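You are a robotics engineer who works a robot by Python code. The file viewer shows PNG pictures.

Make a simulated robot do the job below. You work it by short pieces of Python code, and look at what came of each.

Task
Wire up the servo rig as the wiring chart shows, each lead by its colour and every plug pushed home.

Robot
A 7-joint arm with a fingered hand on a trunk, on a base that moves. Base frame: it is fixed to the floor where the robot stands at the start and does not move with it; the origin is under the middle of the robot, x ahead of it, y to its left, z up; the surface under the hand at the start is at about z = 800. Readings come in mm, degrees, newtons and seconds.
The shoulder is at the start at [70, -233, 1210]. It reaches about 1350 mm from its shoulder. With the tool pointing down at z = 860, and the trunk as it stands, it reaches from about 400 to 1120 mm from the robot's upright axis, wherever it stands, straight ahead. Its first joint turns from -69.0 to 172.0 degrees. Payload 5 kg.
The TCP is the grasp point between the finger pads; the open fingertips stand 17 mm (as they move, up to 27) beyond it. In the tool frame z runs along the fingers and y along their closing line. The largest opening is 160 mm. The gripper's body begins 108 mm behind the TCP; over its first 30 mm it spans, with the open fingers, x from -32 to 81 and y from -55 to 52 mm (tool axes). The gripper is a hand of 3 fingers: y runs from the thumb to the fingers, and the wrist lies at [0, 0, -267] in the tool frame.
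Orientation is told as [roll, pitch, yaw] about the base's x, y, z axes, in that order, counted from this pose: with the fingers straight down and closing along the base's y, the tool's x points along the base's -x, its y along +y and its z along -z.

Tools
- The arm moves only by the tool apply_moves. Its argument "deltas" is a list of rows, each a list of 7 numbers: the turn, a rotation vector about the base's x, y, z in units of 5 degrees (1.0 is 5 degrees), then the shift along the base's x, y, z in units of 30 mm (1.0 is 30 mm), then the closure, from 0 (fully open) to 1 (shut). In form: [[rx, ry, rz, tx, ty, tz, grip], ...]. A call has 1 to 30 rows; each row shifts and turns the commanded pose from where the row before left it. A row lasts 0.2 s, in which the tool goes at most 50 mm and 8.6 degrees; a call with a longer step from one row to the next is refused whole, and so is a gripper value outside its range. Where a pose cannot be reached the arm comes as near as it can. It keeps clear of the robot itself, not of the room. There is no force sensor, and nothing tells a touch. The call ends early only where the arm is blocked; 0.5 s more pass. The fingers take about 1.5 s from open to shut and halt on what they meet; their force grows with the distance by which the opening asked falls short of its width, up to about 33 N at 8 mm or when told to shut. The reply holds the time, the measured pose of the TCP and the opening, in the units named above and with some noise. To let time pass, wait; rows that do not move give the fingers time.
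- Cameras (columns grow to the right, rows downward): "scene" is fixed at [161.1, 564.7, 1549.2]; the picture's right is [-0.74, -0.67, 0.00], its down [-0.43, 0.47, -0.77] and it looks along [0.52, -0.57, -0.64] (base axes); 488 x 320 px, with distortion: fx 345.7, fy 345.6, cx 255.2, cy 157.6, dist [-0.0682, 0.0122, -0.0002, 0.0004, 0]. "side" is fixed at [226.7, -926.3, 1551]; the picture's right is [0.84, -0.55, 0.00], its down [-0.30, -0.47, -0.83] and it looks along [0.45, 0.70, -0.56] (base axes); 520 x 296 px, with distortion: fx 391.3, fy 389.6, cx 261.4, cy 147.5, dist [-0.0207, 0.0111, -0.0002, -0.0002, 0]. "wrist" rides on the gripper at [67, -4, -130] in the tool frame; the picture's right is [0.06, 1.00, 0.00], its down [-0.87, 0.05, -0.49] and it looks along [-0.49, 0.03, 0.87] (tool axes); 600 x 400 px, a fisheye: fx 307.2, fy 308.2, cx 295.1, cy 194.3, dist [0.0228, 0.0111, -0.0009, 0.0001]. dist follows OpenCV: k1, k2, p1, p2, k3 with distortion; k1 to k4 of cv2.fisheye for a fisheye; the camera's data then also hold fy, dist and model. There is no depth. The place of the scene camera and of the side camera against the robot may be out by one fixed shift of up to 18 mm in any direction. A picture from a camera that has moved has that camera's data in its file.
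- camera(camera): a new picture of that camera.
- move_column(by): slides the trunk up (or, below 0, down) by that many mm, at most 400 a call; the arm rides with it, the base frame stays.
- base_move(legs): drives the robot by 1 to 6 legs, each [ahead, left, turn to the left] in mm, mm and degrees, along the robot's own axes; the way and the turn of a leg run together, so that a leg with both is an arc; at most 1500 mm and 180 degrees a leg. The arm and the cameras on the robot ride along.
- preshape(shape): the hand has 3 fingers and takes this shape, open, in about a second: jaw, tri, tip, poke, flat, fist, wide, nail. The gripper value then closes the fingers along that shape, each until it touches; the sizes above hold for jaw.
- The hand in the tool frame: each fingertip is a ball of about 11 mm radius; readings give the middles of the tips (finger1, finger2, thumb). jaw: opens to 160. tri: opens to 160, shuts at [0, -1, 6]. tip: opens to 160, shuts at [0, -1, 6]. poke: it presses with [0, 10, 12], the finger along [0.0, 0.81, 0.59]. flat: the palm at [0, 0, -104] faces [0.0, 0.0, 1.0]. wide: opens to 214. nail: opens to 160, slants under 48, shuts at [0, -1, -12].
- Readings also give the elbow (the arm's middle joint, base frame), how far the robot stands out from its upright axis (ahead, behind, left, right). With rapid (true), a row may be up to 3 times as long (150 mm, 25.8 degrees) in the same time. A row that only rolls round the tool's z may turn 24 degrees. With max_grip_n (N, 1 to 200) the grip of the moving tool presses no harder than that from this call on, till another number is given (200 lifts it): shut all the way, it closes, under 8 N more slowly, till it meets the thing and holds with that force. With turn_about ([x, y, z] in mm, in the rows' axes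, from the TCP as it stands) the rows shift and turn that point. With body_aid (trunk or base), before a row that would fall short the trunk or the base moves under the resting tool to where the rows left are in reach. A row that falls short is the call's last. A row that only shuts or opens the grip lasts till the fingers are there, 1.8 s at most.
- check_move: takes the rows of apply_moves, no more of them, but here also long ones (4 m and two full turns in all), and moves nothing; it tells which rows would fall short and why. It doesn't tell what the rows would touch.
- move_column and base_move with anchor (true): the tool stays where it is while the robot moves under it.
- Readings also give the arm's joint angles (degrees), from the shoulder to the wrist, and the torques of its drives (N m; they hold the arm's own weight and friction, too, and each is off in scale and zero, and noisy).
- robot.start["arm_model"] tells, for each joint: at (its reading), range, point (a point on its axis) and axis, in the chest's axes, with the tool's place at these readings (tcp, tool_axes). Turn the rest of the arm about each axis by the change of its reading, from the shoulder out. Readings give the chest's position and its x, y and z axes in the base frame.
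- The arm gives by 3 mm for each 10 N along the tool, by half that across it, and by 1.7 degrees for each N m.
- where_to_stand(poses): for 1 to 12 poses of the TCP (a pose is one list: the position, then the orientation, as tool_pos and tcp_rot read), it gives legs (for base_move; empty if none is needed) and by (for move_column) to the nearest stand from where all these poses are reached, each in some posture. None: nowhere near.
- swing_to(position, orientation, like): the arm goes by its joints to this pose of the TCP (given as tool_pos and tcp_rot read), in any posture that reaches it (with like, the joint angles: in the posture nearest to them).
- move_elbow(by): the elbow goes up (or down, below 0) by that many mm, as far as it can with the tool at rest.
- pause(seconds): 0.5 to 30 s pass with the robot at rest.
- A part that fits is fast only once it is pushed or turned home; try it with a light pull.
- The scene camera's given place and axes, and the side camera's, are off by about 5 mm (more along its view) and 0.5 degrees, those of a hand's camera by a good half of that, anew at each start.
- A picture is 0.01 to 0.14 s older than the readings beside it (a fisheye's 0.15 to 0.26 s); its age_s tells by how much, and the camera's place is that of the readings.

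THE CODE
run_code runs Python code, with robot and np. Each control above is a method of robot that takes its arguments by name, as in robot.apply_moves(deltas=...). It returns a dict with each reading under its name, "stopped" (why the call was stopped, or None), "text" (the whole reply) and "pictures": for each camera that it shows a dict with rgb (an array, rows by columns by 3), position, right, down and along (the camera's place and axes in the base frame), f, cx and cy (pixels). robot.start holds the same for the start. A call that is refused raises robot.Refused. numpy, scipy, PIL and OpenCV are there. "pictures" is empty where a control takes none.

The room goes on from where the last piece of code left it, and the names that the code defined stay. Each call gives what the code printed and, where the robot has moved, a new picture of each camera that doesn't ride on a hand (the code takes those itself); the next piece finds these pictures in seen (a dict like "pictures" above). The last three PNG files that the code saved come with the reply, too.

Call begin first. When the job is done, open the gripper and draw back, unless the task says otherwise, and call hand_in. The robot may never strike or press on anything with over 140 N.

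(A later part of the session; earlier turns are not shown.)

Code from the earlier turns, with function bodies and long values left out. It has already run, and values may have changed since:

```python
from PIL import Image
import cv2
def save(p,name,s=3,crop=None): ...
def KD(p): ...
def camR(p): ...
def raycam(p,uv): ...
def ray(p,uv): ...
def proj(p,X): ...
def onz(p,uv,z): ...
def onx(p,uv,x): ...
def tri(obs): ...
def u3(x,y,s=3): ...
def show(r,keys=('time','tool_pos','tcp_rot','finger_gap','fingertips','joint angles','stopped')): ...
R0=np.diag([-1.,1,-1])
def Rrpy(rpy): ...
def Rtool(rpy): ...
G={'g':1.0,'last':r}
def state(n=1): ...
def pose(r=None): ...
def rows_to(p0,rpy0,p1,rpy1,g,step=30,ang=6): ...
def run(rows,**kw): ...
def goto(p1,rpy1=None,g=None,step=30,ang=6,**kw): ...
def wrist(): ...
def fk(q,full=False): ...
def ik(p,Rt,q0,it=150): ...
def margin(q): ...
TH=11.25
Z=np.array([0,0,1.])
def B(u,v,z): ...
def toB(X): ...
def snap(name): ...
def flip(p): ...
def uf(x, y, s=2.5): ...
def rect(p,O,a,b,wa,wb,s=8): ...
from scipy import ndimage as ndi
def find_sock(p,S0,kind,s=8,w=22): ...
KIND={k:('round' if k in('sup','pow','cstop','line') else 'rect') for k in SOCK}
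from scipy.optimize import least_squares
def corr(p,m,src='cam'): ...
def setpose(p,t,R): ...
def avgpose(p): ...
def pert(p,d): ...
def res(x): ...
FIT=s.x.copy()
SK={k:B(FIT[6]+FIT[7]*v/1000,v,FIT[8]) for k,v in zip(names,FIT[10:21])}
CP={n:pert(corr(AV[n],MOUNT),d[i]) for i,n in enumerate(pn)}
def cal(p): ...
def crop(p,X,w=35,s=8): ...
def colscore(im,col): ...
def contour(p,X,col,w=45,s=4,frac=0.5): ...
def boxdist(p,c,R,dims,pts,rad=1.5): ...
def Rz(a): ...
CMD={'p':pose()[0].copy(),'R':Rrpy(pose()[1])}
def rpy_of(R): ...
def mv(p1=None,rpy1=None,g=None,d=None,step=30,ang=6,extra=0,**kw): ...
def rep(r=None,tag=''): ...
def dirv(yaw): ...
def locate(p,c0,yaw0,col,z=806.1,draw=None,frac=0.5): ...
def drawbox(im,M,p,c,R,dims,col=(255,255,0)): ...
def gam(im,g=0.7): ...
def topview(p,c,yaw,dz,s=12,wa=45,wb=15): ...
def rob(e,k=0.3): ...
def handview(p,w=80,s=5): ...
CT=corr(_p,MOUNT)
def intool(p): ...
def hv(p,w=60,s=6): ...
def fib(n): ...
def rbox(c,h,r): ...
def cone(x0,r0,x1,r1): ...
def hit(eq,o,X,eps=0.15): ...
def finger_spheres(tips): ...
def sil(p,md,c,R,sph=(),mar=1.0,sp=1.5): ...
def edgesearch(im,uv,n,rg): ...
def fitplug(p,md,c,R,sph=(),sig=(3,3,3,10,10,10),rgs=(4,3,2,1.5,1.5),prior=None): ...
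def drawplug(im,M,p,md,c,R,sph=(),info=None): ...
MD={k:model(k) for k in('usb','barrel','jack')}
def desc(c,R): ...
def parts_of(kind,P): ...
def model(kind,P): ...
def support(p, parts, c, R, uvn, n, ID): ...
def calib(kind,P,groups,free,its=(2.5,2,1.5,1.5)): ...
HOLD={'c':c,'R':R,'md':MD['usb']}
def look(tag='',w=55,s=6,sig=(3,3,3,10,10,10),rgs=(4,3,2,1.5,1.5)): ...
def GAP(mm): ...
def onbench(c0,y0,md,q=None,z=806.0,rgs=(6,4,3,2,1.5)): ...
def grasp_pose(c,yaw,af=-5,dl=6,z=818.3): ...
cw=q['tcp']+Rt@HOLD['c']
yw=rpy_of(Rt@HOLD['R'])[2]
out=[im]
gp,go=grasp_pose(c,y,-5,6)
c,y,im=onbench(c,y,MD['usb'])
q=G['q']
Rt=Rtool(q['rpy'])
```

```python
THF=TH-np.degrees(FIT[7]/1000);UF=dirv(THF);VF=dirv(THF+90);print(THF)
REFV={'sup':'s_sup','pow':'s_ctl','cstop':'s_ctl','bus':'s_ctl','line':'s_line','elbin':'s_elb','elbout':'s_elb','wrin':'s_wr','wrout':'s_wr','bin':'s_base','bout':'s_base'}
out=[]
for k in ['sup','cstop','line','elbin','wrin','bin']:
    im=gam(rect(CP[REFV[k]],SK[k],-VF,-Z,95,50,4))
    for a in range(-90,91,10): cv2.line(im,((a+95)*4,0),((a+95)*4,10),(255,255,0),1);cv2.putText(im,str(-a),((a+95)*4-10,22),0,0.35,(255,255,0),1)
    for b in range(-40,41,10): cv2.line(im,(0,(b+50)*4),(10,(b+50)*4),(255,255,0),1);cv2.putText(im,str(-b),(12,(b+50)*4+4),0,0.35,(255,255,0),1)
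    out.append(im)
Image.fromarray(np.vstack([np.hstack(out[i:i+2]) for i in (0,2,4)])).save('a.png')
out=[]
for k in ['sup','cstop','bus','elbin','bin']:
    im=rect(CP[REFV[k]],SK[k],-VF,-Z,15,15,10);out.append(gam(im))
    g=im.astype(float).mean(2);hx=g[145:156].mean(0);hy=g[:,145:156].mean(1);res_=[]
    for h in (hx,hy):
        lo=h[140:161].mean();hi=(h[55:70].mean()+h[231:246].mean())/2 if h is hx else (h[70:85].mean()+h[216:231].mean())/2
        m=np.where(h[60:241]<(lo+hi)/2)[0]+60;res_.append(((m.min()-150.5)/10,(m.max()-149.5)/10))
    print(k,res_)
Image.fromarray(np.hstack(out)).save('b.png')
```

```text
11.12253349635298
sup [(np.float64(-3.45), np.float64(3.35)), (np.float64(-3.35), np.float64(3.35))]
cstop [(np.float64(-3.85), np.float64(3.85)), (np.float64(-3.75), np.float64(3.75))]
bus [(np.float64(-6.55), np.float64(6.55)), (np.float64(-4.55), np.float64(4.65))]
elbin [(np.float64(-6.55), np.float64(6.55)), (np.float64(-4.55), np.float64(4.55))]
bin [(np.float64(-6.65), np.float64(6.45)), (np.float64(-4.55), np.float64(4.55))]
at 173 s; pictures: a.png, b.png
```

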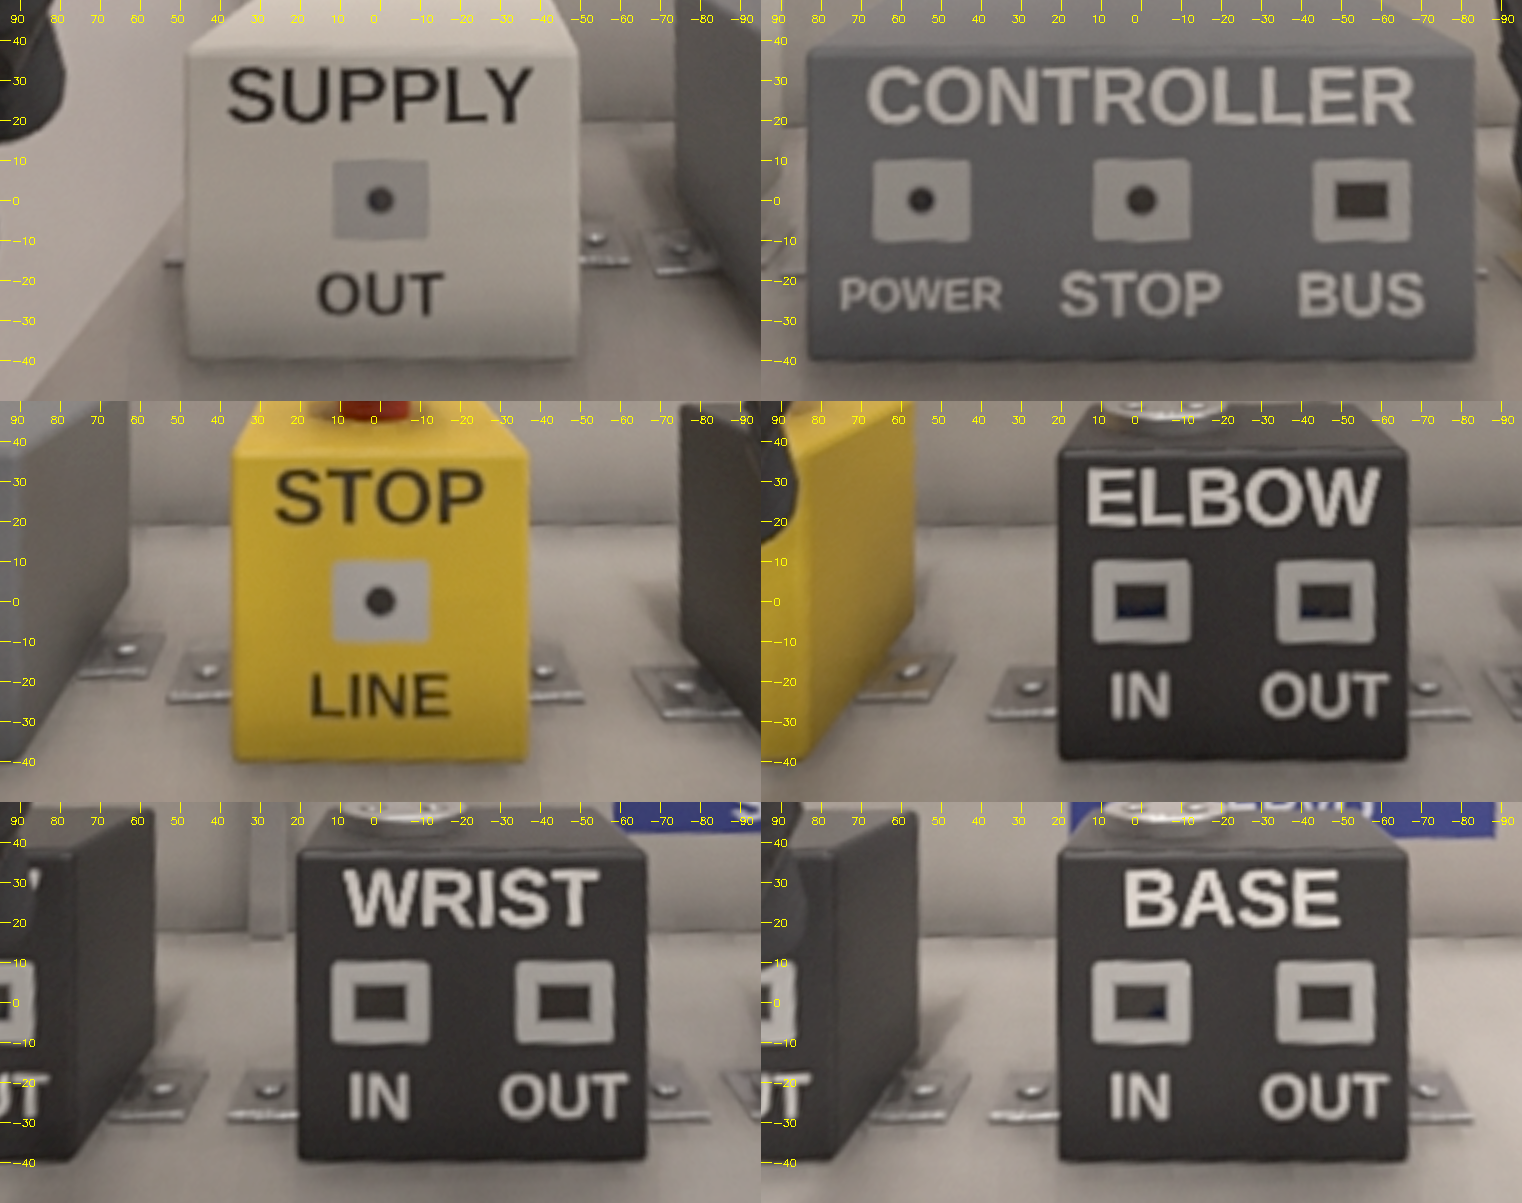

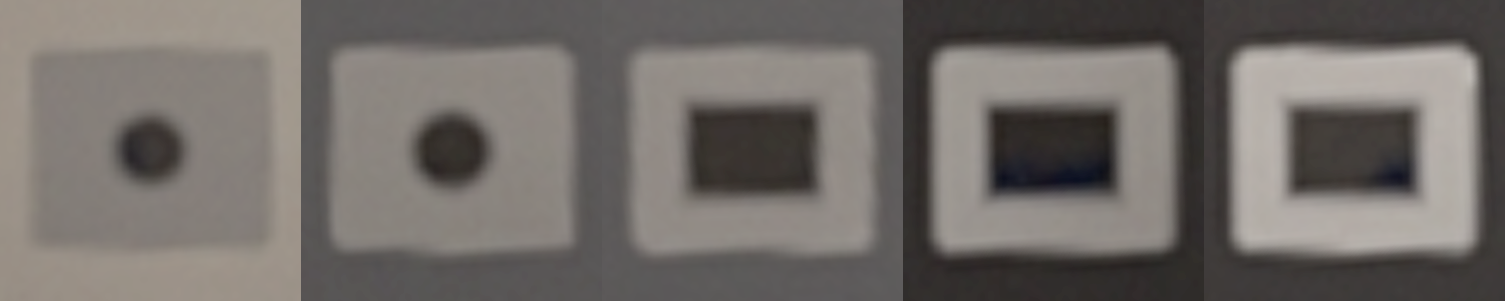

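```python
EXT={'sup':(46,-46),'pow':(25,-135),'cstop':(80,-80),'bus':(135,-25),'line':(34,-34)}
for k in SK:
    if k not in EXT: EXT[k]=(18,-64) if k.endswith('in') else (64,-18)
def hand_spheres(tips):
    out=[]
    for i,t in enumerate(np.array(tips)):
        if i<2: ch=[t,t+[0,21,-15.5],t+[0,36,-55],np.array([t[0],40,-110])];rr=[11,15,18,18]
        else: ch=[t,t+[0,-13,-20],t+[0,-37,-56],np.array([0,-40,-110.])];rr=[12,17,21,18]
        for j in range(3):
            for a in np.linspace(0,1,8): out.append((ch[j]*(1-a)+ch[j+1]*a,rr[j]*(1-a)+rr[j+1]*a))
    return out
def occl_mask(q,plugs=()):
    m=np.zeros((400,600),np.uint8)
    for s0,rr in hand_spheres(q['tips']):
        uv=proj(CT,s0+fib(60)*rr);cv2.fillConvexPoly(m,cv2.convexHull(np.round(uv).astype(np.int32)),1)
    for cam,md,c,R in plugs:
        for pp in md['parts']: cv2.fillConvexPoly(m,cv2.convexHull(np.round(proj(cam,c+pp@R.T)).astype(np.int32)),1)
    return cv2.dilate(m,np.ones((5,5),np.uint8))
PLUGGED={}
def align(q,k,held=True,dbg=False):
    p=cal(q);s=3;l,rt=min(EXT[k][0],60),max(EXT[k][1],-60)
    a=np.arange(l,rt,-1/s);b=np.arange(35,-37,-1/s);X=SK[k]+a[None,:,None]*VF+b[:,None,None]*Z;sh=X.shape[:2];X=X.reshape(-1,3)
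    def samp(cam,img,it=cv2.INTER_CUBIC):
        uv=proj(cam,X).reshape(*sh,2).astype(np.float32);return cv2.remap(img,uv[...,0],uv[...,1],it)
    ch=(lambda im:im[...,2].astype(np.float32)) if k=='line' else (lambda im:im.astype(np.float32).mean(2))
    lg=lambda im:np.log(np.maximum(im,1)+8)
    ref=samp(CP[REFV[k]],ch(CP[REFV[k]]['rgb']));g=ch(q['rgb'])
    pl=([(CT,HOLD['md'],HOLD['c'],HOLD['R'])] if held else [])+[(p,md,SK[kk]-UF*13,Rz(THF)) for kk,md in PLUGGED.items()]
    m=1-samp(p,occl_mask(q,pl),cv2.INTER_NEAREST).astype(np.float32);m=cv2.erode(m,np.ones((7,7),np.uint8))
    def hp(im,sg):
        nb=lambda z,sx,sy:ndi.gaussian_filter(z*m,(sy,sx))/np.maximum(ndi.gaussian_filter(m,(sy,sx)),1e-3)
        return nb(im,sg*s,sg*s*1.3)-nb(im,5*s,5*s)
    x=np.zeros(3);mm=m>0
    if mm.sum()<400: print('face hidden');return p
    for sg in (1.5,0.6):
        A=hp(ref,sg)[mm];A/=A.std()
        def f(x):
            Bm=hp(samp(setpose(p,p['position']+x,camR(p)),g),sg)[mm];Bm=Bm/Bm.std()
            return np.r_[rob(Bm-A,0.4)*0.5,x/0.5]
        def jac(x): return np.array([(f(x+e*0.1)-f(x-e*0.1))/0.2 for e in np.eye(3)]).T
        so=least_squares(f,x,jac=jac,max_nfev=8);x=so.x
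    pn_=setpose(p,p['position']+x,camR(p));G['al']=(toB(x),float(np.sqrt(np.mean(so.fun[:-3]**2))*2),int(mm.sum()))
    if dbg:
        cur=samp(pn_,g);G['dbg']=np.dstack([ref*m/ref[mm].mean()*100,cur/cur[mm].mean()*100,cur/cur[mm].mean()*100]).clip(0,255).astype(np.uint8)
    return pn_
def toolpose(p):
    R=camR(p)@camR(CT).T;return p['position']-R@CT['position'],R
RS=Rz(THF)
def rel(k,dbg=False):
    q=G['q'];p=align(q,k,True,dbg);t,Rt=toolpose(p);G['t'],G['Rt'],G['p']=t,Rt,p
    c=t+Rt@HOLD['c'];R=Rt@HOLD['R'];tip=RS.T@(c+R[:,0]*HOLD['md']['tip']-SK[k]);e=rpy_of(RS.T@R)
    print('   tip(fwd,left,up)',tip,'rpy',e,'| hand-cmd',toB(t-CMD['p']),'al',G['al'][0],round(G['al'][1],2),G['al'][2],'tq',G['last']['joint torques'])
    return tip,e
def hand_for(k,tip,e=(0,0,0)):
    R=RS@Rrpy(e);Rt=R@HOLD['R'].T;c=SK[k]+RS@np.array(tip,float)-R[:,0]*HOLD['md']['tip']
    return c-Rt@HOLD['c'],rpy_of(Rt@R0)
t,o=hand_for('bus',[-15,0,0]);print(toB(t),o)
r=mv(t,o,step=12,ang=4);im=look();rel('bus',True)
Image.fromarray(im).save('a.png');save(G['dbg'],'b.png',2);save(flip(G['q']),'c.png',2)
```

```text
[829.13   7.53 854.  ] [ 3.89  0.61 24.85]
 t 174.4 fwd,left,up [  4.42   0.84 -12.62] rpy [ -3.5   -2.71 -14.1 ] n 104 res 0.16 gap 9.2 [[15.1, 16.2, 5.8], [-15.0, 16.0, 7.0], [0.0, -15.5, 5.0]]
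   tip(fwd,left,up) [-14.11  -0.74   0.64] rpy [ 0.19 -1.62 -1.02] | hand-cmd [ 0.73 -0.28 -0.  ] al [-0.49  0.05 -0.29] 0.17 26917 tq [49.18, 3.69, 20.79, -3.74, 0.9, 0.46, -0.73]
at 174 s; pictures: scene, side, a.png, b.png, c.png
```

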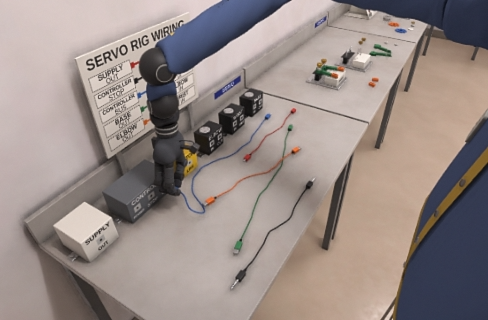

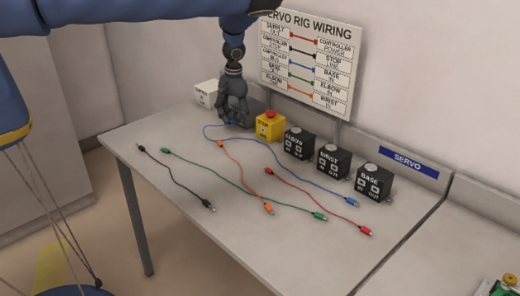

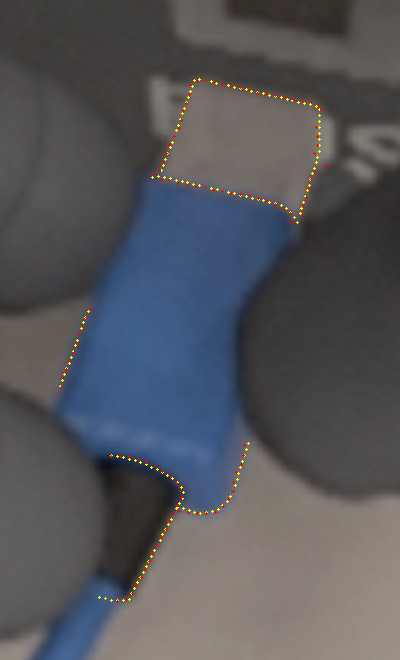

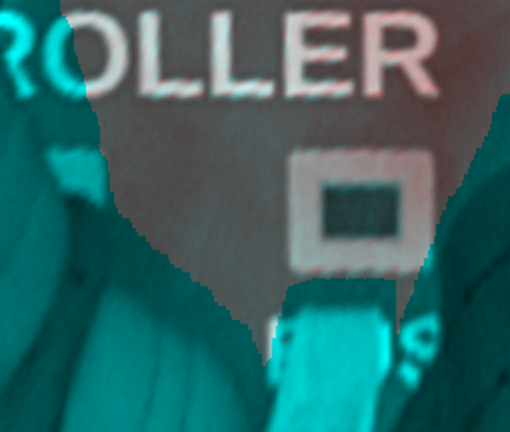

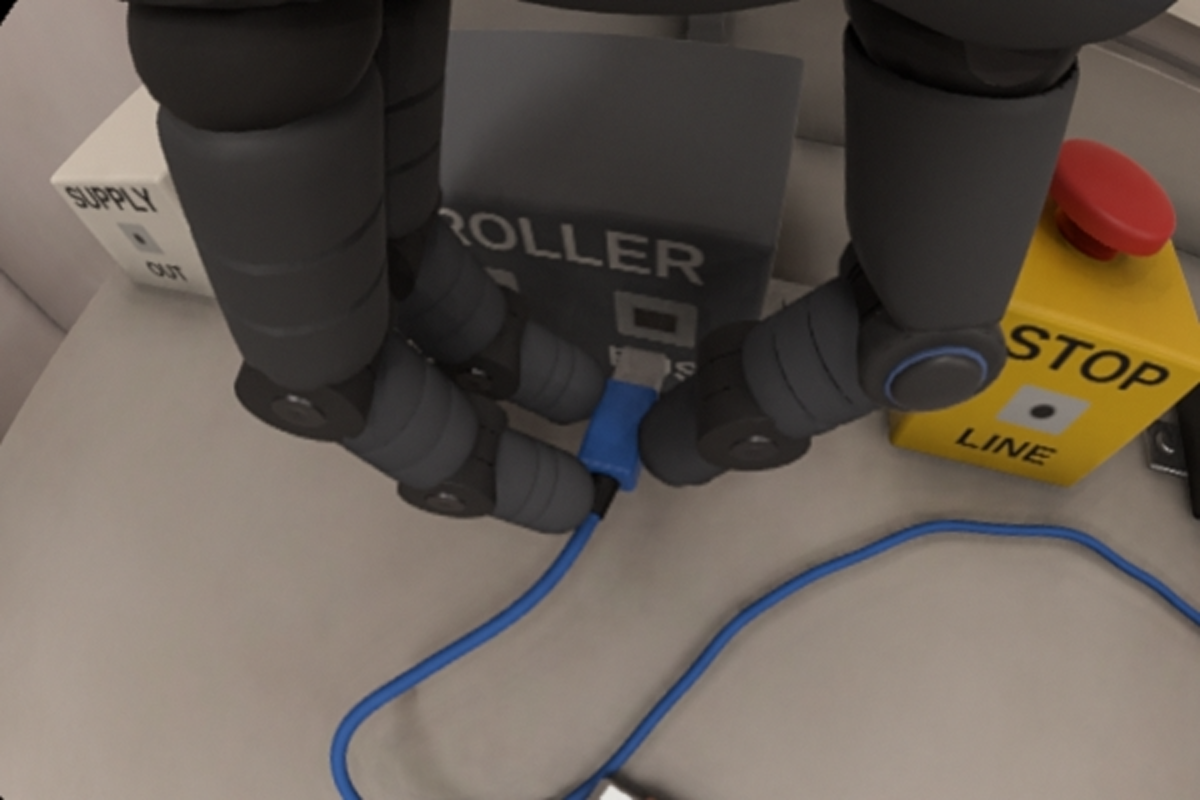

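```python
def stepto(k,tip,cur,step=3,drot=None):
    d=RS@(np.array(tip,float)-cur)
    if drot is None: return mv(d=d,step=step)
    Rw=RS@Rrpy(drot)@RS.T;tw=SK[k]+RS@cur
    d=d+(Rw@(G['t']-tw)+tw-G['t'])
    return mv(CMD['p']+d,rpy_of(Rw@CMD['R']),step=step,ang=2)
def sockview(k,w=45,s=7,draw=True):
    p=G['p'];im,M=crop(p,SK[k]-UF*8,w,s);im=gam(im,0.55)
    if draw:
        hw,hh=(6.6,4.6) if KIND[k]=='rect' else (3.6,3.6)
        for a in(-1,1):
            for b in(-1,1):
                u=proj(p,SK[k]+a*hw*VF+b*hh*Z)[0]*s+M[:,2];cv2.circle(im,(int(round(u[0])),int(round(u[1]))),2,(0,255,0),-1)
    return np.ascontiguousarray(im[::-1,::-1][:,115:-115])
tip,e=rel('bus');out=[]
stepto('bus',[-4,0,0.5],tip,drot=[0,0,1]);look();tip,e=rel('bus');out.append(sockview('bus'))
stepto('bus',[-1.5,0,0.5],tip);look();tip,e=rel('bus');out.append(sockview('bus'))
stepto('bus',[0.5,0,0.5],tip);look();tip,e=rel('bus');out.append(sockview('bus'))
mv(d=UF*2);look();tip,e=rel('bus');out.append(sockview('bus'))
Image.fromarray(np.hstack(out)).save('a.png')
```

```text
tip(fwd,left,up) [-14.11  -0.74   0.64] rpy [ 0.19 -1.62 -1.02] | hand-cmd [ 0.73 -0.28 -0.  ] al [-0.49  0.05 -0.29] 0.17 26917 tq [49.18, 3.69, 20.79, -3.74, 0.9, 0.46, -0.73]
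 t 176.2 fwd,left,up [  4.71   0.82 -13.08] rpy [ -4.07  -4.3  -14.22] n 102 res 0.23 gap 9.2 [[15.1, 16.2, 5.8], [-15.0, 16.0, 7.0], [0.0, -15.5, 5.0]]
   tip(fwd,left,up) [-3.29 -0.23 -0.62] rpy [-0.38 -3.12  0.1 ] | hand-cmd [ 1.22 -0.66 -1.29] al [-0.68 -0.01 -0.54] 0.17 16074 tq [49.4, 3.4, 19.29, -3.83, 0.83, 0.64, -0.85]
 t 177.3 fwd,left,up [  4.68   0.87 -13.07] rpy [ -4.01  -3.6  -14.  ] n 105 res 0.2 gap 9.2 [[15.1, 16.2, 5.8], [-15.0, 16.0, 7.0], [0.0, -15.5, 5.0]]
   tip(fwd,left,up) [-1.48  0.25  0.8 ] rpy [-0.39 -2.47  0.31] | hand-cmd [ 1.26 -0.51 -0.72] al [-0.21  0.4  -0.06] 0.17 14059 tq [49.79, 3.52, 19.01, -3.73, 0.81, 0.55, -0.82]
 t 178.4 fwd,left,up [  4.41   0.91 -12.55] rpy [ -2.05  -2.88 -13.78] n 105 res 0.16 gap 9.2 [[15.1, 16.2, 5.8], [-15.0, 16.0, 7.0], [0.0, -15.5, 5.0]]
   tip(fwd,left,up) [-0.04 -0.09  0.76] rpy [ 1.61 -1.78  0.61] | hand-cmd [ 0.97 -0.68 -0.69] al [-0.19 -0.15 -0.1 ] 0.17 12595 tq [49.98, 3.49, 19.62, -3.81, 0.77, 0.55, -0.79]
 t 179.4 fwd,left,up [  4.24   1.01 -13.29] rpy [ -4.8   -0.84 -14.12] n 101 res 0.16 gap 9.2 [[15.1, 16.2, 5.8], [-15.0, 16.0, 7.0], [0.0, -15.5, 5.0]]
   tip(fwd,left,up) [ 1.18  0.5  -0.8 ] rpy [-1.15  0.34  0.44] | hand-cmd [ 0.4  -0.12 -0.62] al [-0.11 -0.25 -0.37] 0.18 11506 tq [50.7, 3.58, 21.27, -5.46, 1.41, 0.07, -0.9]
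at 179 s; pictures: scene, side, a.png
```

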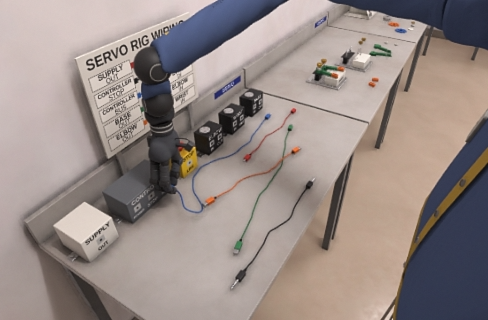

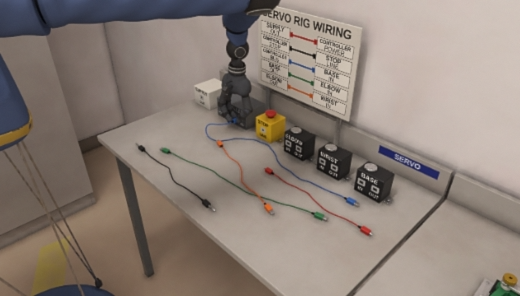

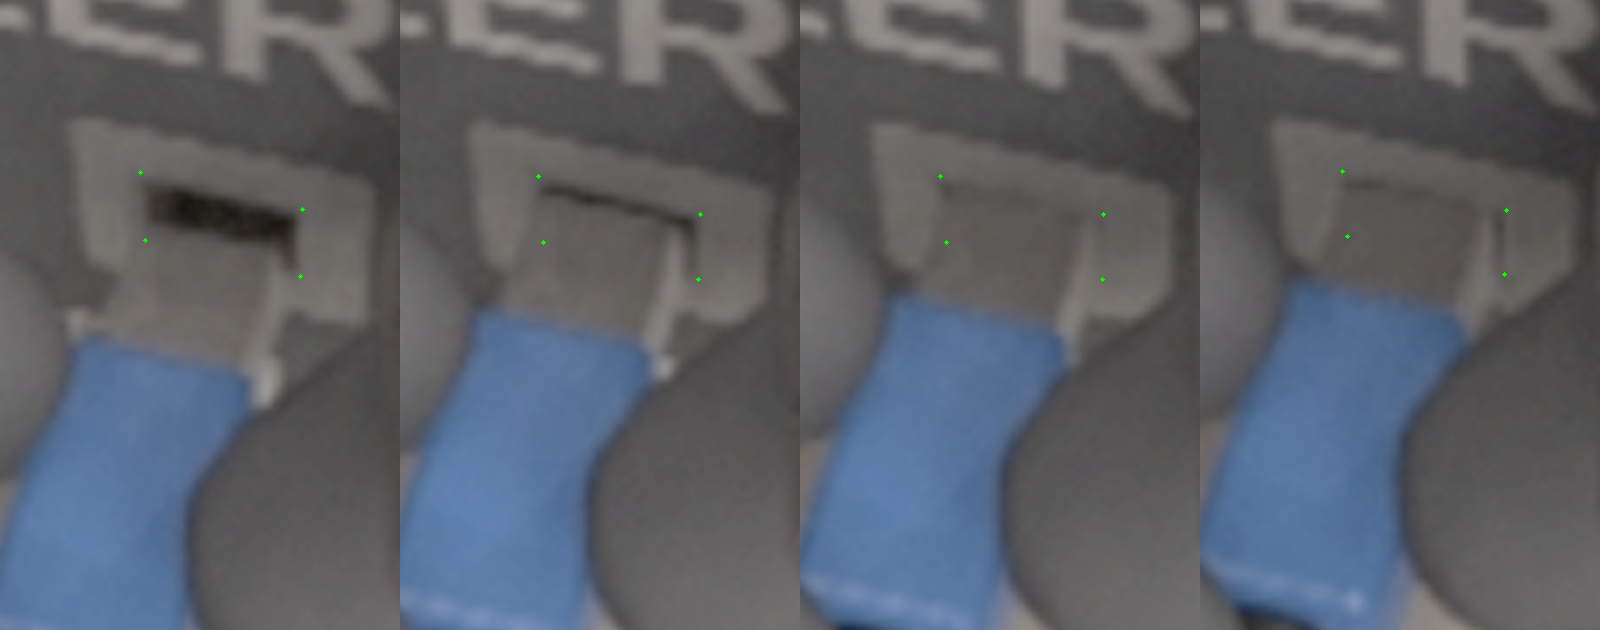

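```python
out=[]
for i in range(2):
    mv(d=UF*1.5-VF*0.15);look();tip,e=rel('bus');out.append(sockview('bus'))
Image.fromarray(np.hstack(out)).save('a.png')
```

```text
t 180.3 fwd,left,up [  4.38   1.21 -14.1 ] rpy [ -4.71  -0.13 -13.73] n 96 res 0.14 gap 9.2 [[15.1, 16.2, 5.8], [-15.0, 16.0, 7.0], [0.0, -15.5, 5.0]]
   tip(fwd,left,up) [ 2.19  0.84 -2.34] rpy [-0.99  1.04  0.83] | hand-cmd [-0.16 -0.09 -1.07] al [-0.23 -0.98 -0.16] 0.18 11011 tq [51.95, 3.79, 20.45, -6.2, 1.61, -0.31, -0.82]
 t 181.2 fwd,left,up [  4.47   1.34 -15.21] rpy [ -5.3    1.53 -13.61] n 93 res 0.18 gap 9.1 [[15.1, 16.2, 5.8], [-15.0, 16.0, 7.0], [0.0, -15.5, 5.0]]
   tip(fwd,left,up) [ 2.99  0.95 -3.77] rpy [-1.64  2.87  1.13] | hand-cmd [-0.8  -0.15 -0.62] al [ 0.15 -0.33  0.22] 0.19 10896 tq [52.3, 3.84, 21.04, -7.82, 1.7, -0.61, -0.86]
at 181 s; pictures: scene, side, a.png
```

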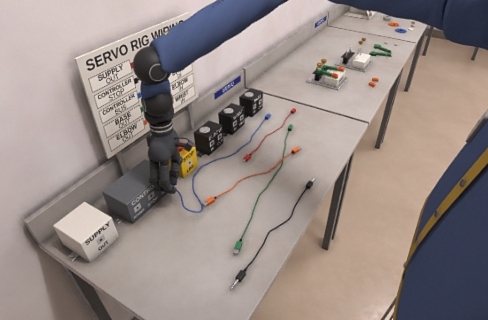

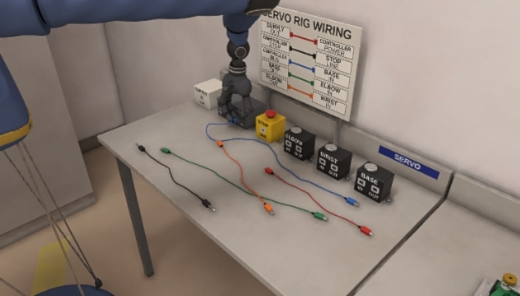

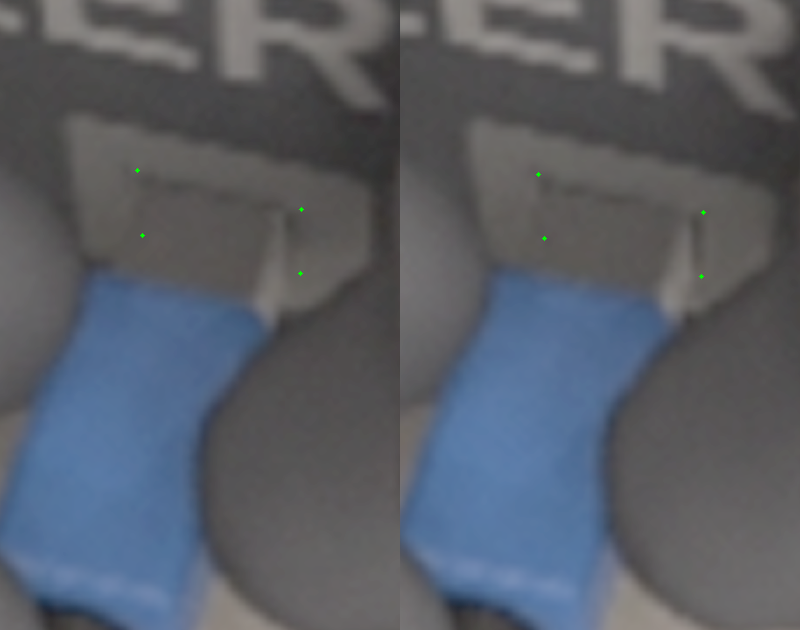

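```python
_sil=sil
CLIP={'x':1e9}
def sil(p,md,c,R,sph=(),mar=1.0,sp=1.5):
    X,n,ID=_sil(p,md,c,R,sph,mar,sp);m=X[:,0]<CLIP['x'];return X[m],n[m],ID[m]
def force(tq0,r=None,n=0):
    r=r or G['last'];tq=[r['joint torques']]
    for i in range(n): tq.append(robot.pause(seconds=0.5)['joint torques'])
    pp,RR,pts,axs=fk(r['joint angles'],True);C=np.array(r['chest axes']).T
    J=np.cross(axs,pp+RR@[0,0,10]-pts)/1000@C.T@RS;w=1/np.array([1.2,1.2,1,1,0.15,0.15,0.1])
    return np.linalg.lstsq(J*w[:,None],(np.mean(tq,0)-tq0)*w,rcond=None)[0]
def clear(k):
    q=G['q'];t,Rt=G['t'],G['Rt'];o=[]
    for i,tp in enumerate(q['tips']):
        o.append(RS.T@(t+Rt@tp-SK[k]))
    return np.array(o)
tq0=np.array([49.7,3.5,19.3,-3.8,0.8,0.58,-0.82])
print('force on the box',force(tq0))
CLIP['x']=18;HOLD['c']=R0@[4.5,0.9,-12.8];HOLD['R']=R0@Rrpy([-3.5,-3,-14])
im=look(sig=(1,1,0.5,3,5,5));rel('bus');print(clear('bus'))
Image.fromarray(im).save('a.png');save(gam(flip(G['q'])[80:300,150:450],0.55),'b.png',4)
```

```text
force on the box [5.12 0.02 0.19]
 t 181.7 fwd,left,up [  3.79   1.11 -12.81] rpy [ -2.71  -1.55 -14.35] n 67 res 0.13 gap 9.1 [[15.1, 16.2, 5.8], [-15.0, 16.0, 7.0], [0.0, -15.5, 5.0]]
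   tip(fwd,left,up) [ 2.48  0.   -0.1 ] rpy [ 0.93 -0.16  0.19] | hand-cmd [-0.82 -0.16 -0.61] al [ 0.14 -0.34  0.28] 0.19 10532 tq [52.96, 3.83, 21.83, -6.59, 1.63, -0.58, -0.82]
[[-43.64   9.28   7.99]
 [-14.49  16.76   6.55]
 [-21.05 -17.57   6.53]]
at 182 s; pictures: scene, side, a.png, b.png
```

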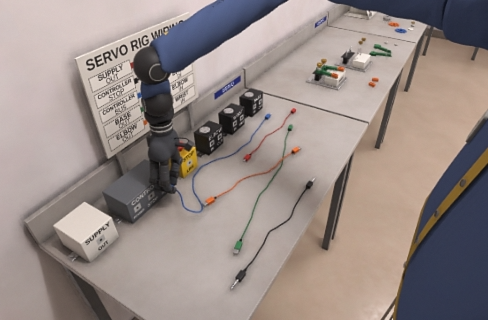

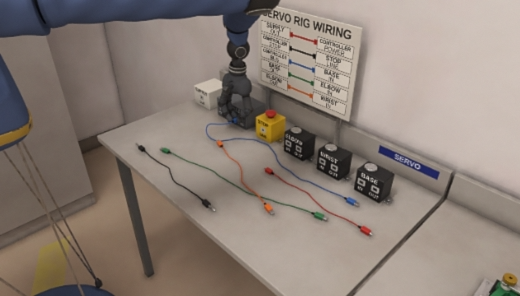

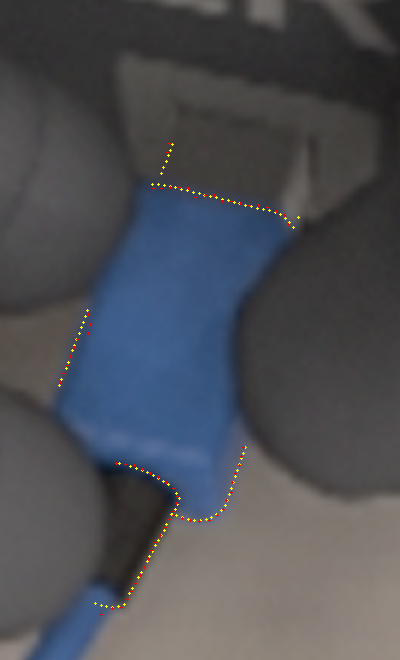

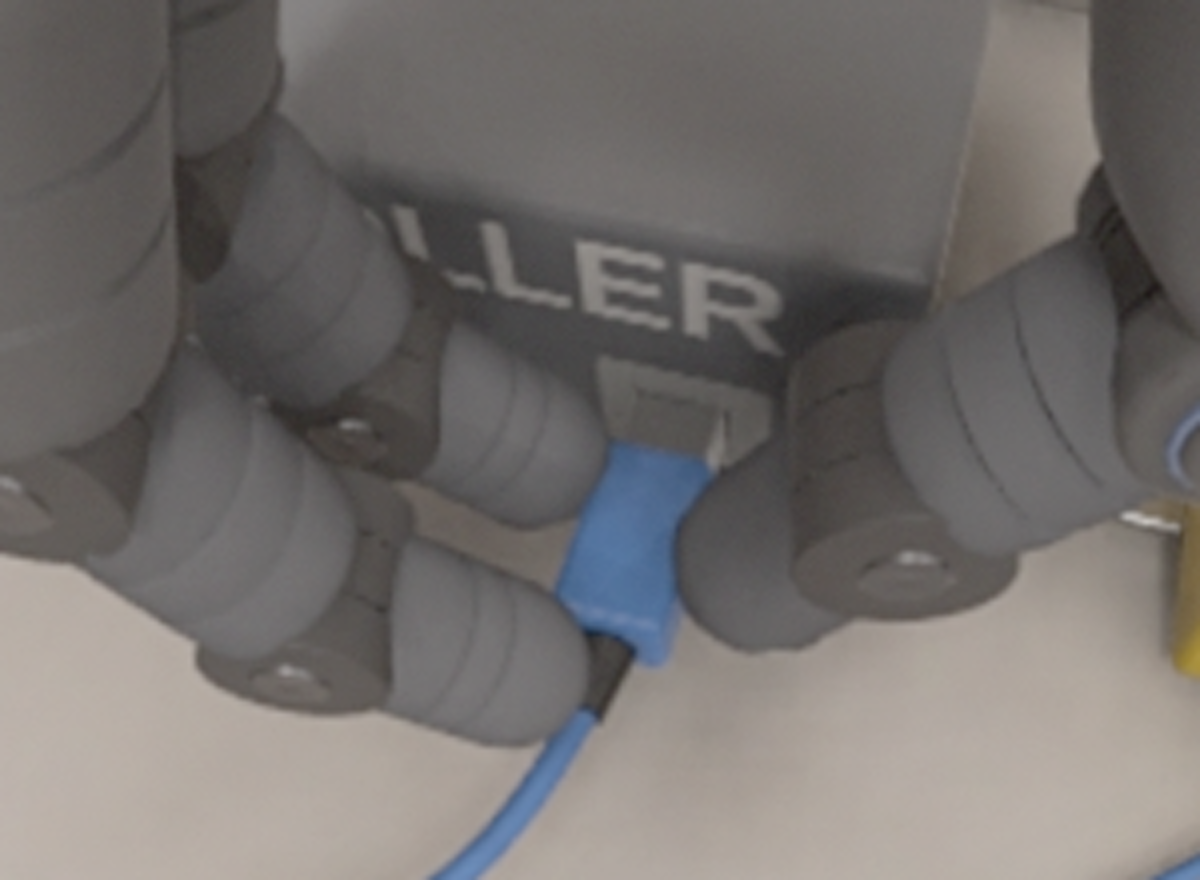

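```python
out=[]
for i in range(2):
    mv(d=UF*1.5);CLIP['x']=15;im=look(sig=(1,1,0.3,3,5,5));tip,e=rel('bus');print('   F',force(tq0),clear('bus')[1:,0]);out.append(sockview('bus'))
Image.fromarray(np.hstack(out)).save('a.png');save(gam(flip(G['q'])[80:300,150:450],0.55),'b.png',4)
```

```text
t 182.7 fwd,left,up [  3.77   1.12 -12.85] rpy [ -2.32  -0.78 -14.25] n 65 res 0.12 gap 9.1 [[15.1, 16.2, 5.8], [-15.0, 16.0, 7.0], [0.0, -15.5, 5.0]]
   tip(fwd,left,up) [ 4.19 -0.21  0.08] rpy [1.33 0.64 0.36] | hand-cmd [-0.56 -0.46 -0.04] al [-0.79  0.69 -0.26] 0.19 7804 tq [52.49, 4.44, 20.9, -6.37, 1.37, -0.25, -0.74]
   F [ 3.51 -0.24  1.47] [-12.75 -19.29]
 t 183.7 fwd,left,up [  3.54   1.11 -12.91] rpy [ -2.74  -0.86 -14.8 ] n 67 res 0.13 gap 9.1 [[15.1, 16.2, 5.8], [-15.0, 16.0, 7.0], [0.0, -15.5, 5.0]]
   tip(fwd,left,up) [ 4.73 -0.15  0.09] rpy [ 0.86  0.62 -0.15] | hand-cmd [-1.3 -0.1  0. ] al [-0.35 -0.32 -0.29] 0.19 7721 tq [53.25, 3.2, 21.22, -7.7, 1.8, -0.73, -0.87]
   F [5.57 0.07 0.81] [-12.   -18.51]
at 184 s; pictures: scene, side, a.png, b.png
```

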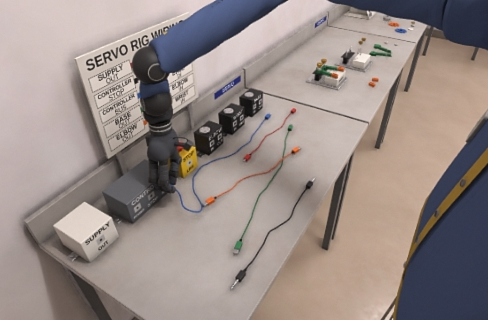

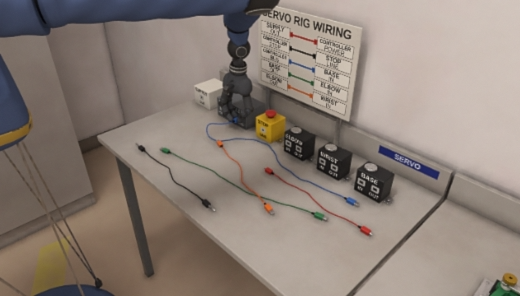

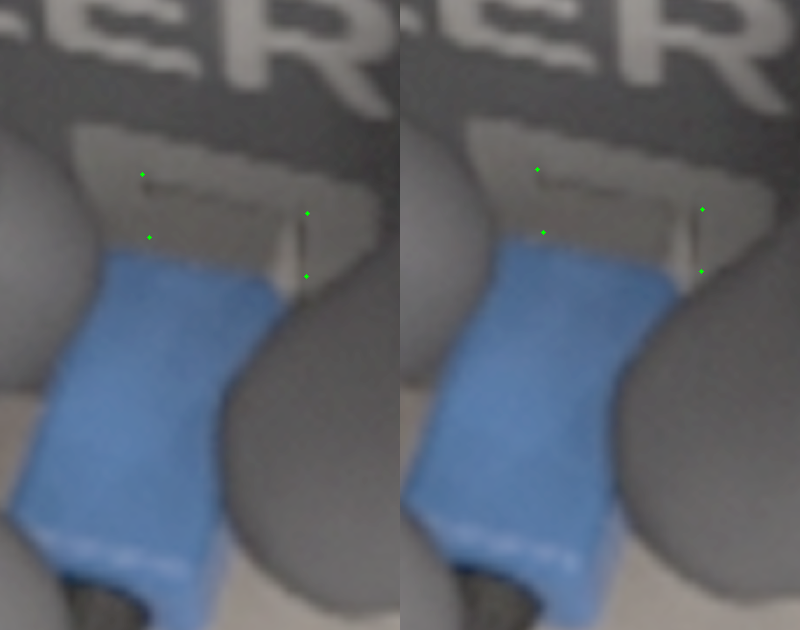

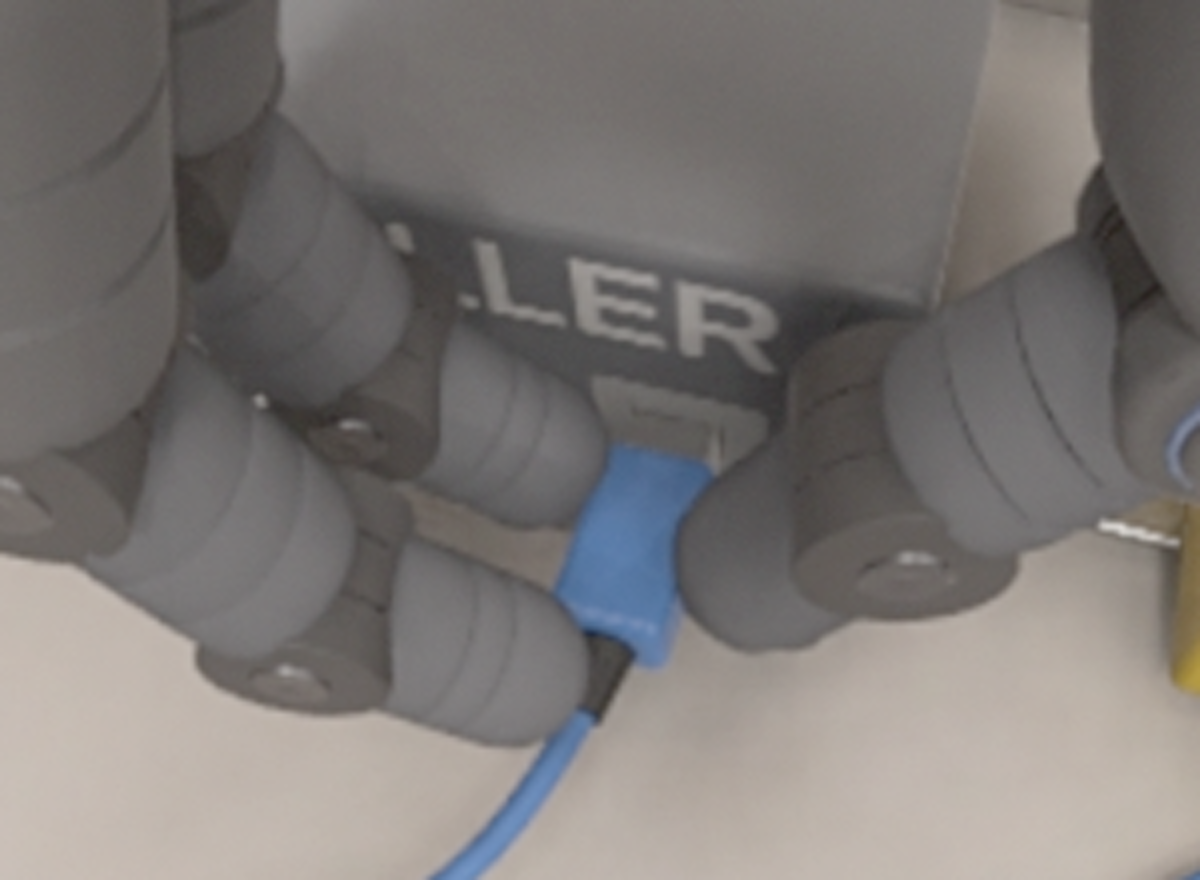

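```python
out=[]
mv(d=UF*1.5);im=look(sig=(1,1,0.3,3,5,5));tip,e=rel('bus');print('   F',force(tq0),clear('bus')[1:,0]);out.append(sockview('bus'))
mv(d=-UF*2.5);im=look(sig=(1,1,0.3,3,5,5));tip,e=rel('bus');print('   F',force(tq0),clear('bus')[1:,0]);out.append(sockview('bus'))
cw=G['t']+G['Rt']@HOLD['c'];Rw=G['Rt']@HOLD['R']
mv(g=GAP(22))
def insock(k,md,depth=None,sig=(4,0.5,0.3,3,5,5),rgs=(5,3,2,1.5,1.5),q=None):
    q=q or snap('t');G['q']=q;old=dict(HOLD)
    depth=G.get('depth',5) if depth is None else depth
    c=SK[k]+UF*(depth-md['tip']);t,Rt=toolpose(cal(q));HOLD.update(c=Rt.T@(c-t),R=Rt.T@RS,md=md)
    p=align(q,k,True);t,Rt=toolpose(p);G['t'],G['Rt'],G['p']=t,Rt,p
    sph=[(t+Rt@a,b) for a,b in finger_spheres(q['tips'])];CLIP['x']=13.5
    c,R,info=fitplug(p,md,c,RS,sph,sig=sig,rgs=rgs)
    tip=RS.T@(c+R[:,0]*md['tip']-SK[k]);HOLD.update(c=Rt.T@(c-t),R=Rt.T@R)
    front=RS.T@(c+R[:,0]*md['P']['L']/2-SK[k]);G['depth']=tip[0]
    print('in',k,'depth %.2f'%tip[0],'body front',front,'rpy',rpy_of(RS.T@R),'n',info['n'],'res',round(info['res'],2),'hand-cmd',toB(t-CMD['p']),'gap',G['last']['finger_gap'],'al',round(G['al'][1],2))
    im,M=crop(p,c,55,6);im=gam(im,0.6);drawplug(im,M,p,md,c,R,sph,info);CLIP['x']=1e9
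    return np.ascontiguousarray(im[::-1,::-1][:,130:-130])
im=insock('bus',MD['usb'],tip[0])
Image.fromarray(np.hstack(out+[im[:630]])).save('a.png')
```

```text
t 184.5 fwd,left,up [  3.57   1.28 -12.93] rpy [ -2.62  -1.69 -14.63] n 63 res 0.11 gap 9.1 [[15.1, 16.2, 5.8], [-15.0, 16.0, 7.0], [0.0, -15.5, 5.0]]
   tip(fwd,left,up) [ 5.44 -0.1   0.11] rpy [ 1.04 -0.19  0.01] | hand-cmd [-2.07 -0.3  -0.31] al [-0.08  0.03 -0.03] 0.2 7526 tq [53.51, 4.61, 20.77, -8.38, 2.27, -1.19, -0.86]
   F [ 7.64  0.3  -0.76] [-11.28 -17.78]
 t 185.4 fwd,left,up [  3.69   1.15 -13.03] rpy [ -2.39  -0.29 -14.6 ] n 64 res 0.14 gap 9.1 [[15.1, 16.2, 5.8], [-15.0, 16.0, 7.0], [0.0, -15.5, 5.0]]
   tip(fwd,left,up) [ 4.99 -0.08  0.14] rpy [1.32 1.07 0.09] | hand-cmd [-0.2  -0.24  0.35] al [ 0.14  0.31 -0.17] 0.19 7849 tq [52.81, 4.21, 20.37, -5.06, 1.49, -0.12, -0.85]
   F [3.14 0.27 1.37] [-11.89 -18.4 ]
in bus depth 5.43 body front [-5.7   0.39 -0.38] rpy [ 0.56  1.24 -2.07] n 122 res 0.21 hand-cmd [ 0.86 -0.7  -0.33] gap 22.5 al 0.17
at 187 s; pictures: scene, side, a.png
```

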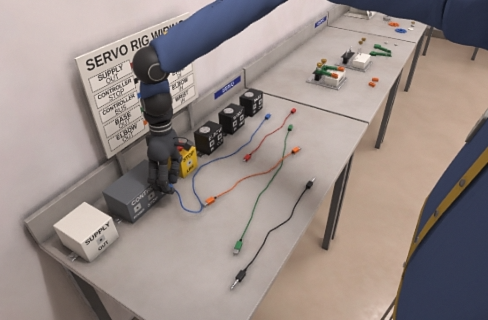

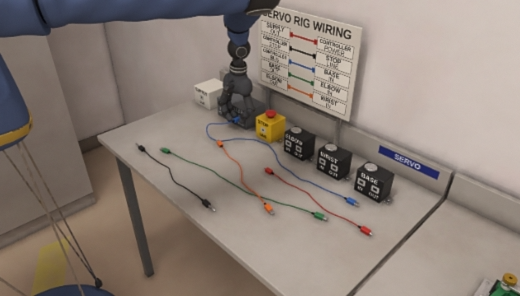

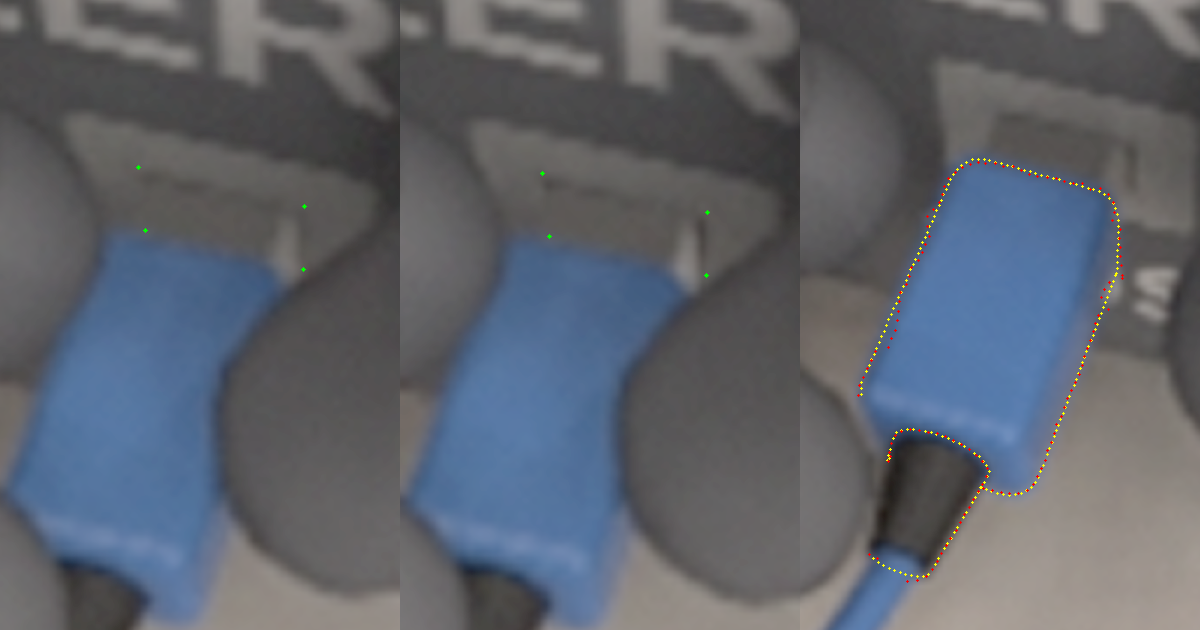

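```python
def regrip_pose(k,front,af=-12.5,dl=13,up=2.5,lean=-4):
    o=[0,lean,THF+dl];Rt=Rtool(o)
    f2=Rt@[-15,15,6.5];th=Rt@[0,-16,5.3];a=RS.T@f2;b=RS.T@th
    loc=np.array([front+af-a[0],-(a[1]+b[1])/2,up-(a[2]+b[2])/2])
    return SK[k]+RS@loc,o
t,o=regrip_pose('bus',-5.7);print(toB(t),o,toB(G['t']))
off=G['t']-CMD['p']
mv(t-off,o,step=3,ang=2);im0=insock('bus',MD['usb']);print(clear('bus'))
tq0=np.array(G['last']['joint torques'])
mv(g=1.0,max_grip_n=8);robot.pause(seconds=0.5);im1=insock('bus',MD['usb']);print(clear('bus'),force(tq0))
Image.fromarray(np.hstack([im0,im1])).save('a.png')
```

```text
[842.21   8.89 849.36] [0, -4, np.float64(24.12253349635298)] [850.92   6.71 854.35]
in bus depth 5.64 body front [-5.5   0.5  -0.01] rpy [-1.29 -0.1  -2.13] n 135 res 0.13 hand-cmd [ 0.55 -1.35 -0.25] gap 22.5 al 0.16
[[-49.35  16.18   1.13]
 [-19.81  21.61   3.47]
 [-24.87 -24.02   2.64]]
in bus depth 5.37 body front [-5.76 -0.59  0.02] rpy [-1.26 -0.95  3.14] n 86 res 0.18 hand-cmd [ 0.11 -1.45 -0.25] gap 7.5 al 0.15
[[-47.55   8.39  -0.11]
 [-19.26  14.97   3.15]
 [-26.13 -19.48   2.24]] [2.34 0.75 0.02]
at 191 s; pictures: scene, side, a.png
```

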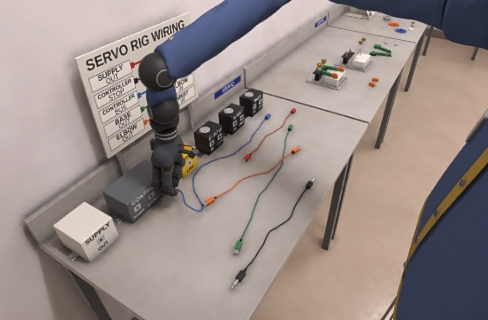

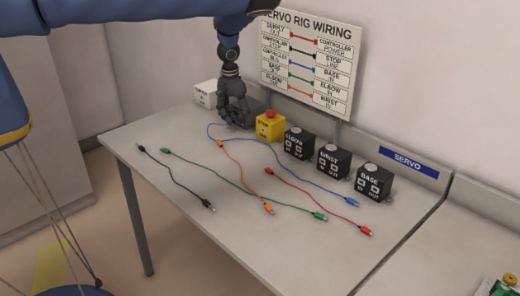

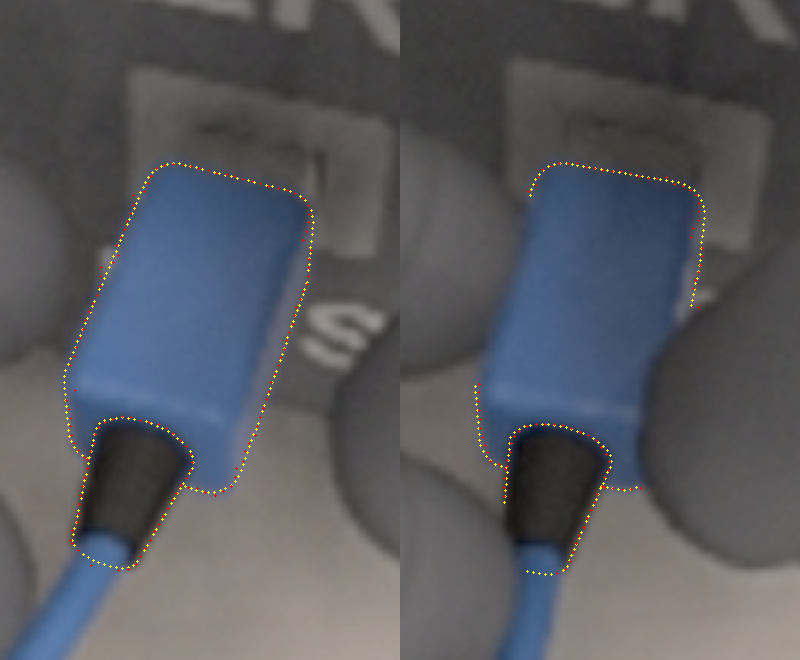

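```python
out=[]
mv(d=VF*1.3);im=insock('bus',MD['usb']);print('   F',force(tq0),clear('bus')[1:,0])
for i in range(3):
    mv(d=UF*2.5);im=insock('bus',MD['usb'],G['depth']+1.5);print('   F',force(tq0),clear('bus')[1:,0]);out.append(im)
Image.fromarray(np.hstack(out)).save('a.png')
```

```text
in bus depth 5.44 body front [-5.71 -0.14 -0.08] rpy [-1.09 -0.51  1.08] n 86 res 0.17 hand-cmd [ 0.19 -1.49 -0.11] gap 7.4 al 0.15
   F [ 4.11  1.97 -0.74] [-19.15 -26.1 ]
in bus depth 5.83 body front [-5.32 -0.09 -0.04] rpy [-1.33 -0.64  1.2 ] n 85 res 0.18 hand-cmd [-1.33 -1.6  -0.66] gap 7.4 al 0.15
   F [7.98 1.78 0.2 ] [-18.22 -25.09]
in bus depth 7.05 body front [-4.1  -0.27  0.04] rpy [-1.52 -0.75  1.24] n 83 res 0.15 hand-cmd [-2.49 -1.91 -0.1 ] gap 7.4 al 0.15
   F [12.65  2.35 -1.64] [-16.9  -23.76]
in bus depth 10.03 body front [-1.11  0.1   0.09] rpy [-0.98 -0.94  0.73] n 85 res 0.18 hand-cmd [-1.75 -1.31 -0.57] gap 7.5 al 0.16
   F [10.41  2.63 -1.42] [-13.64 -20.53]
at 195 s; pictures: scene, side, a.png
```

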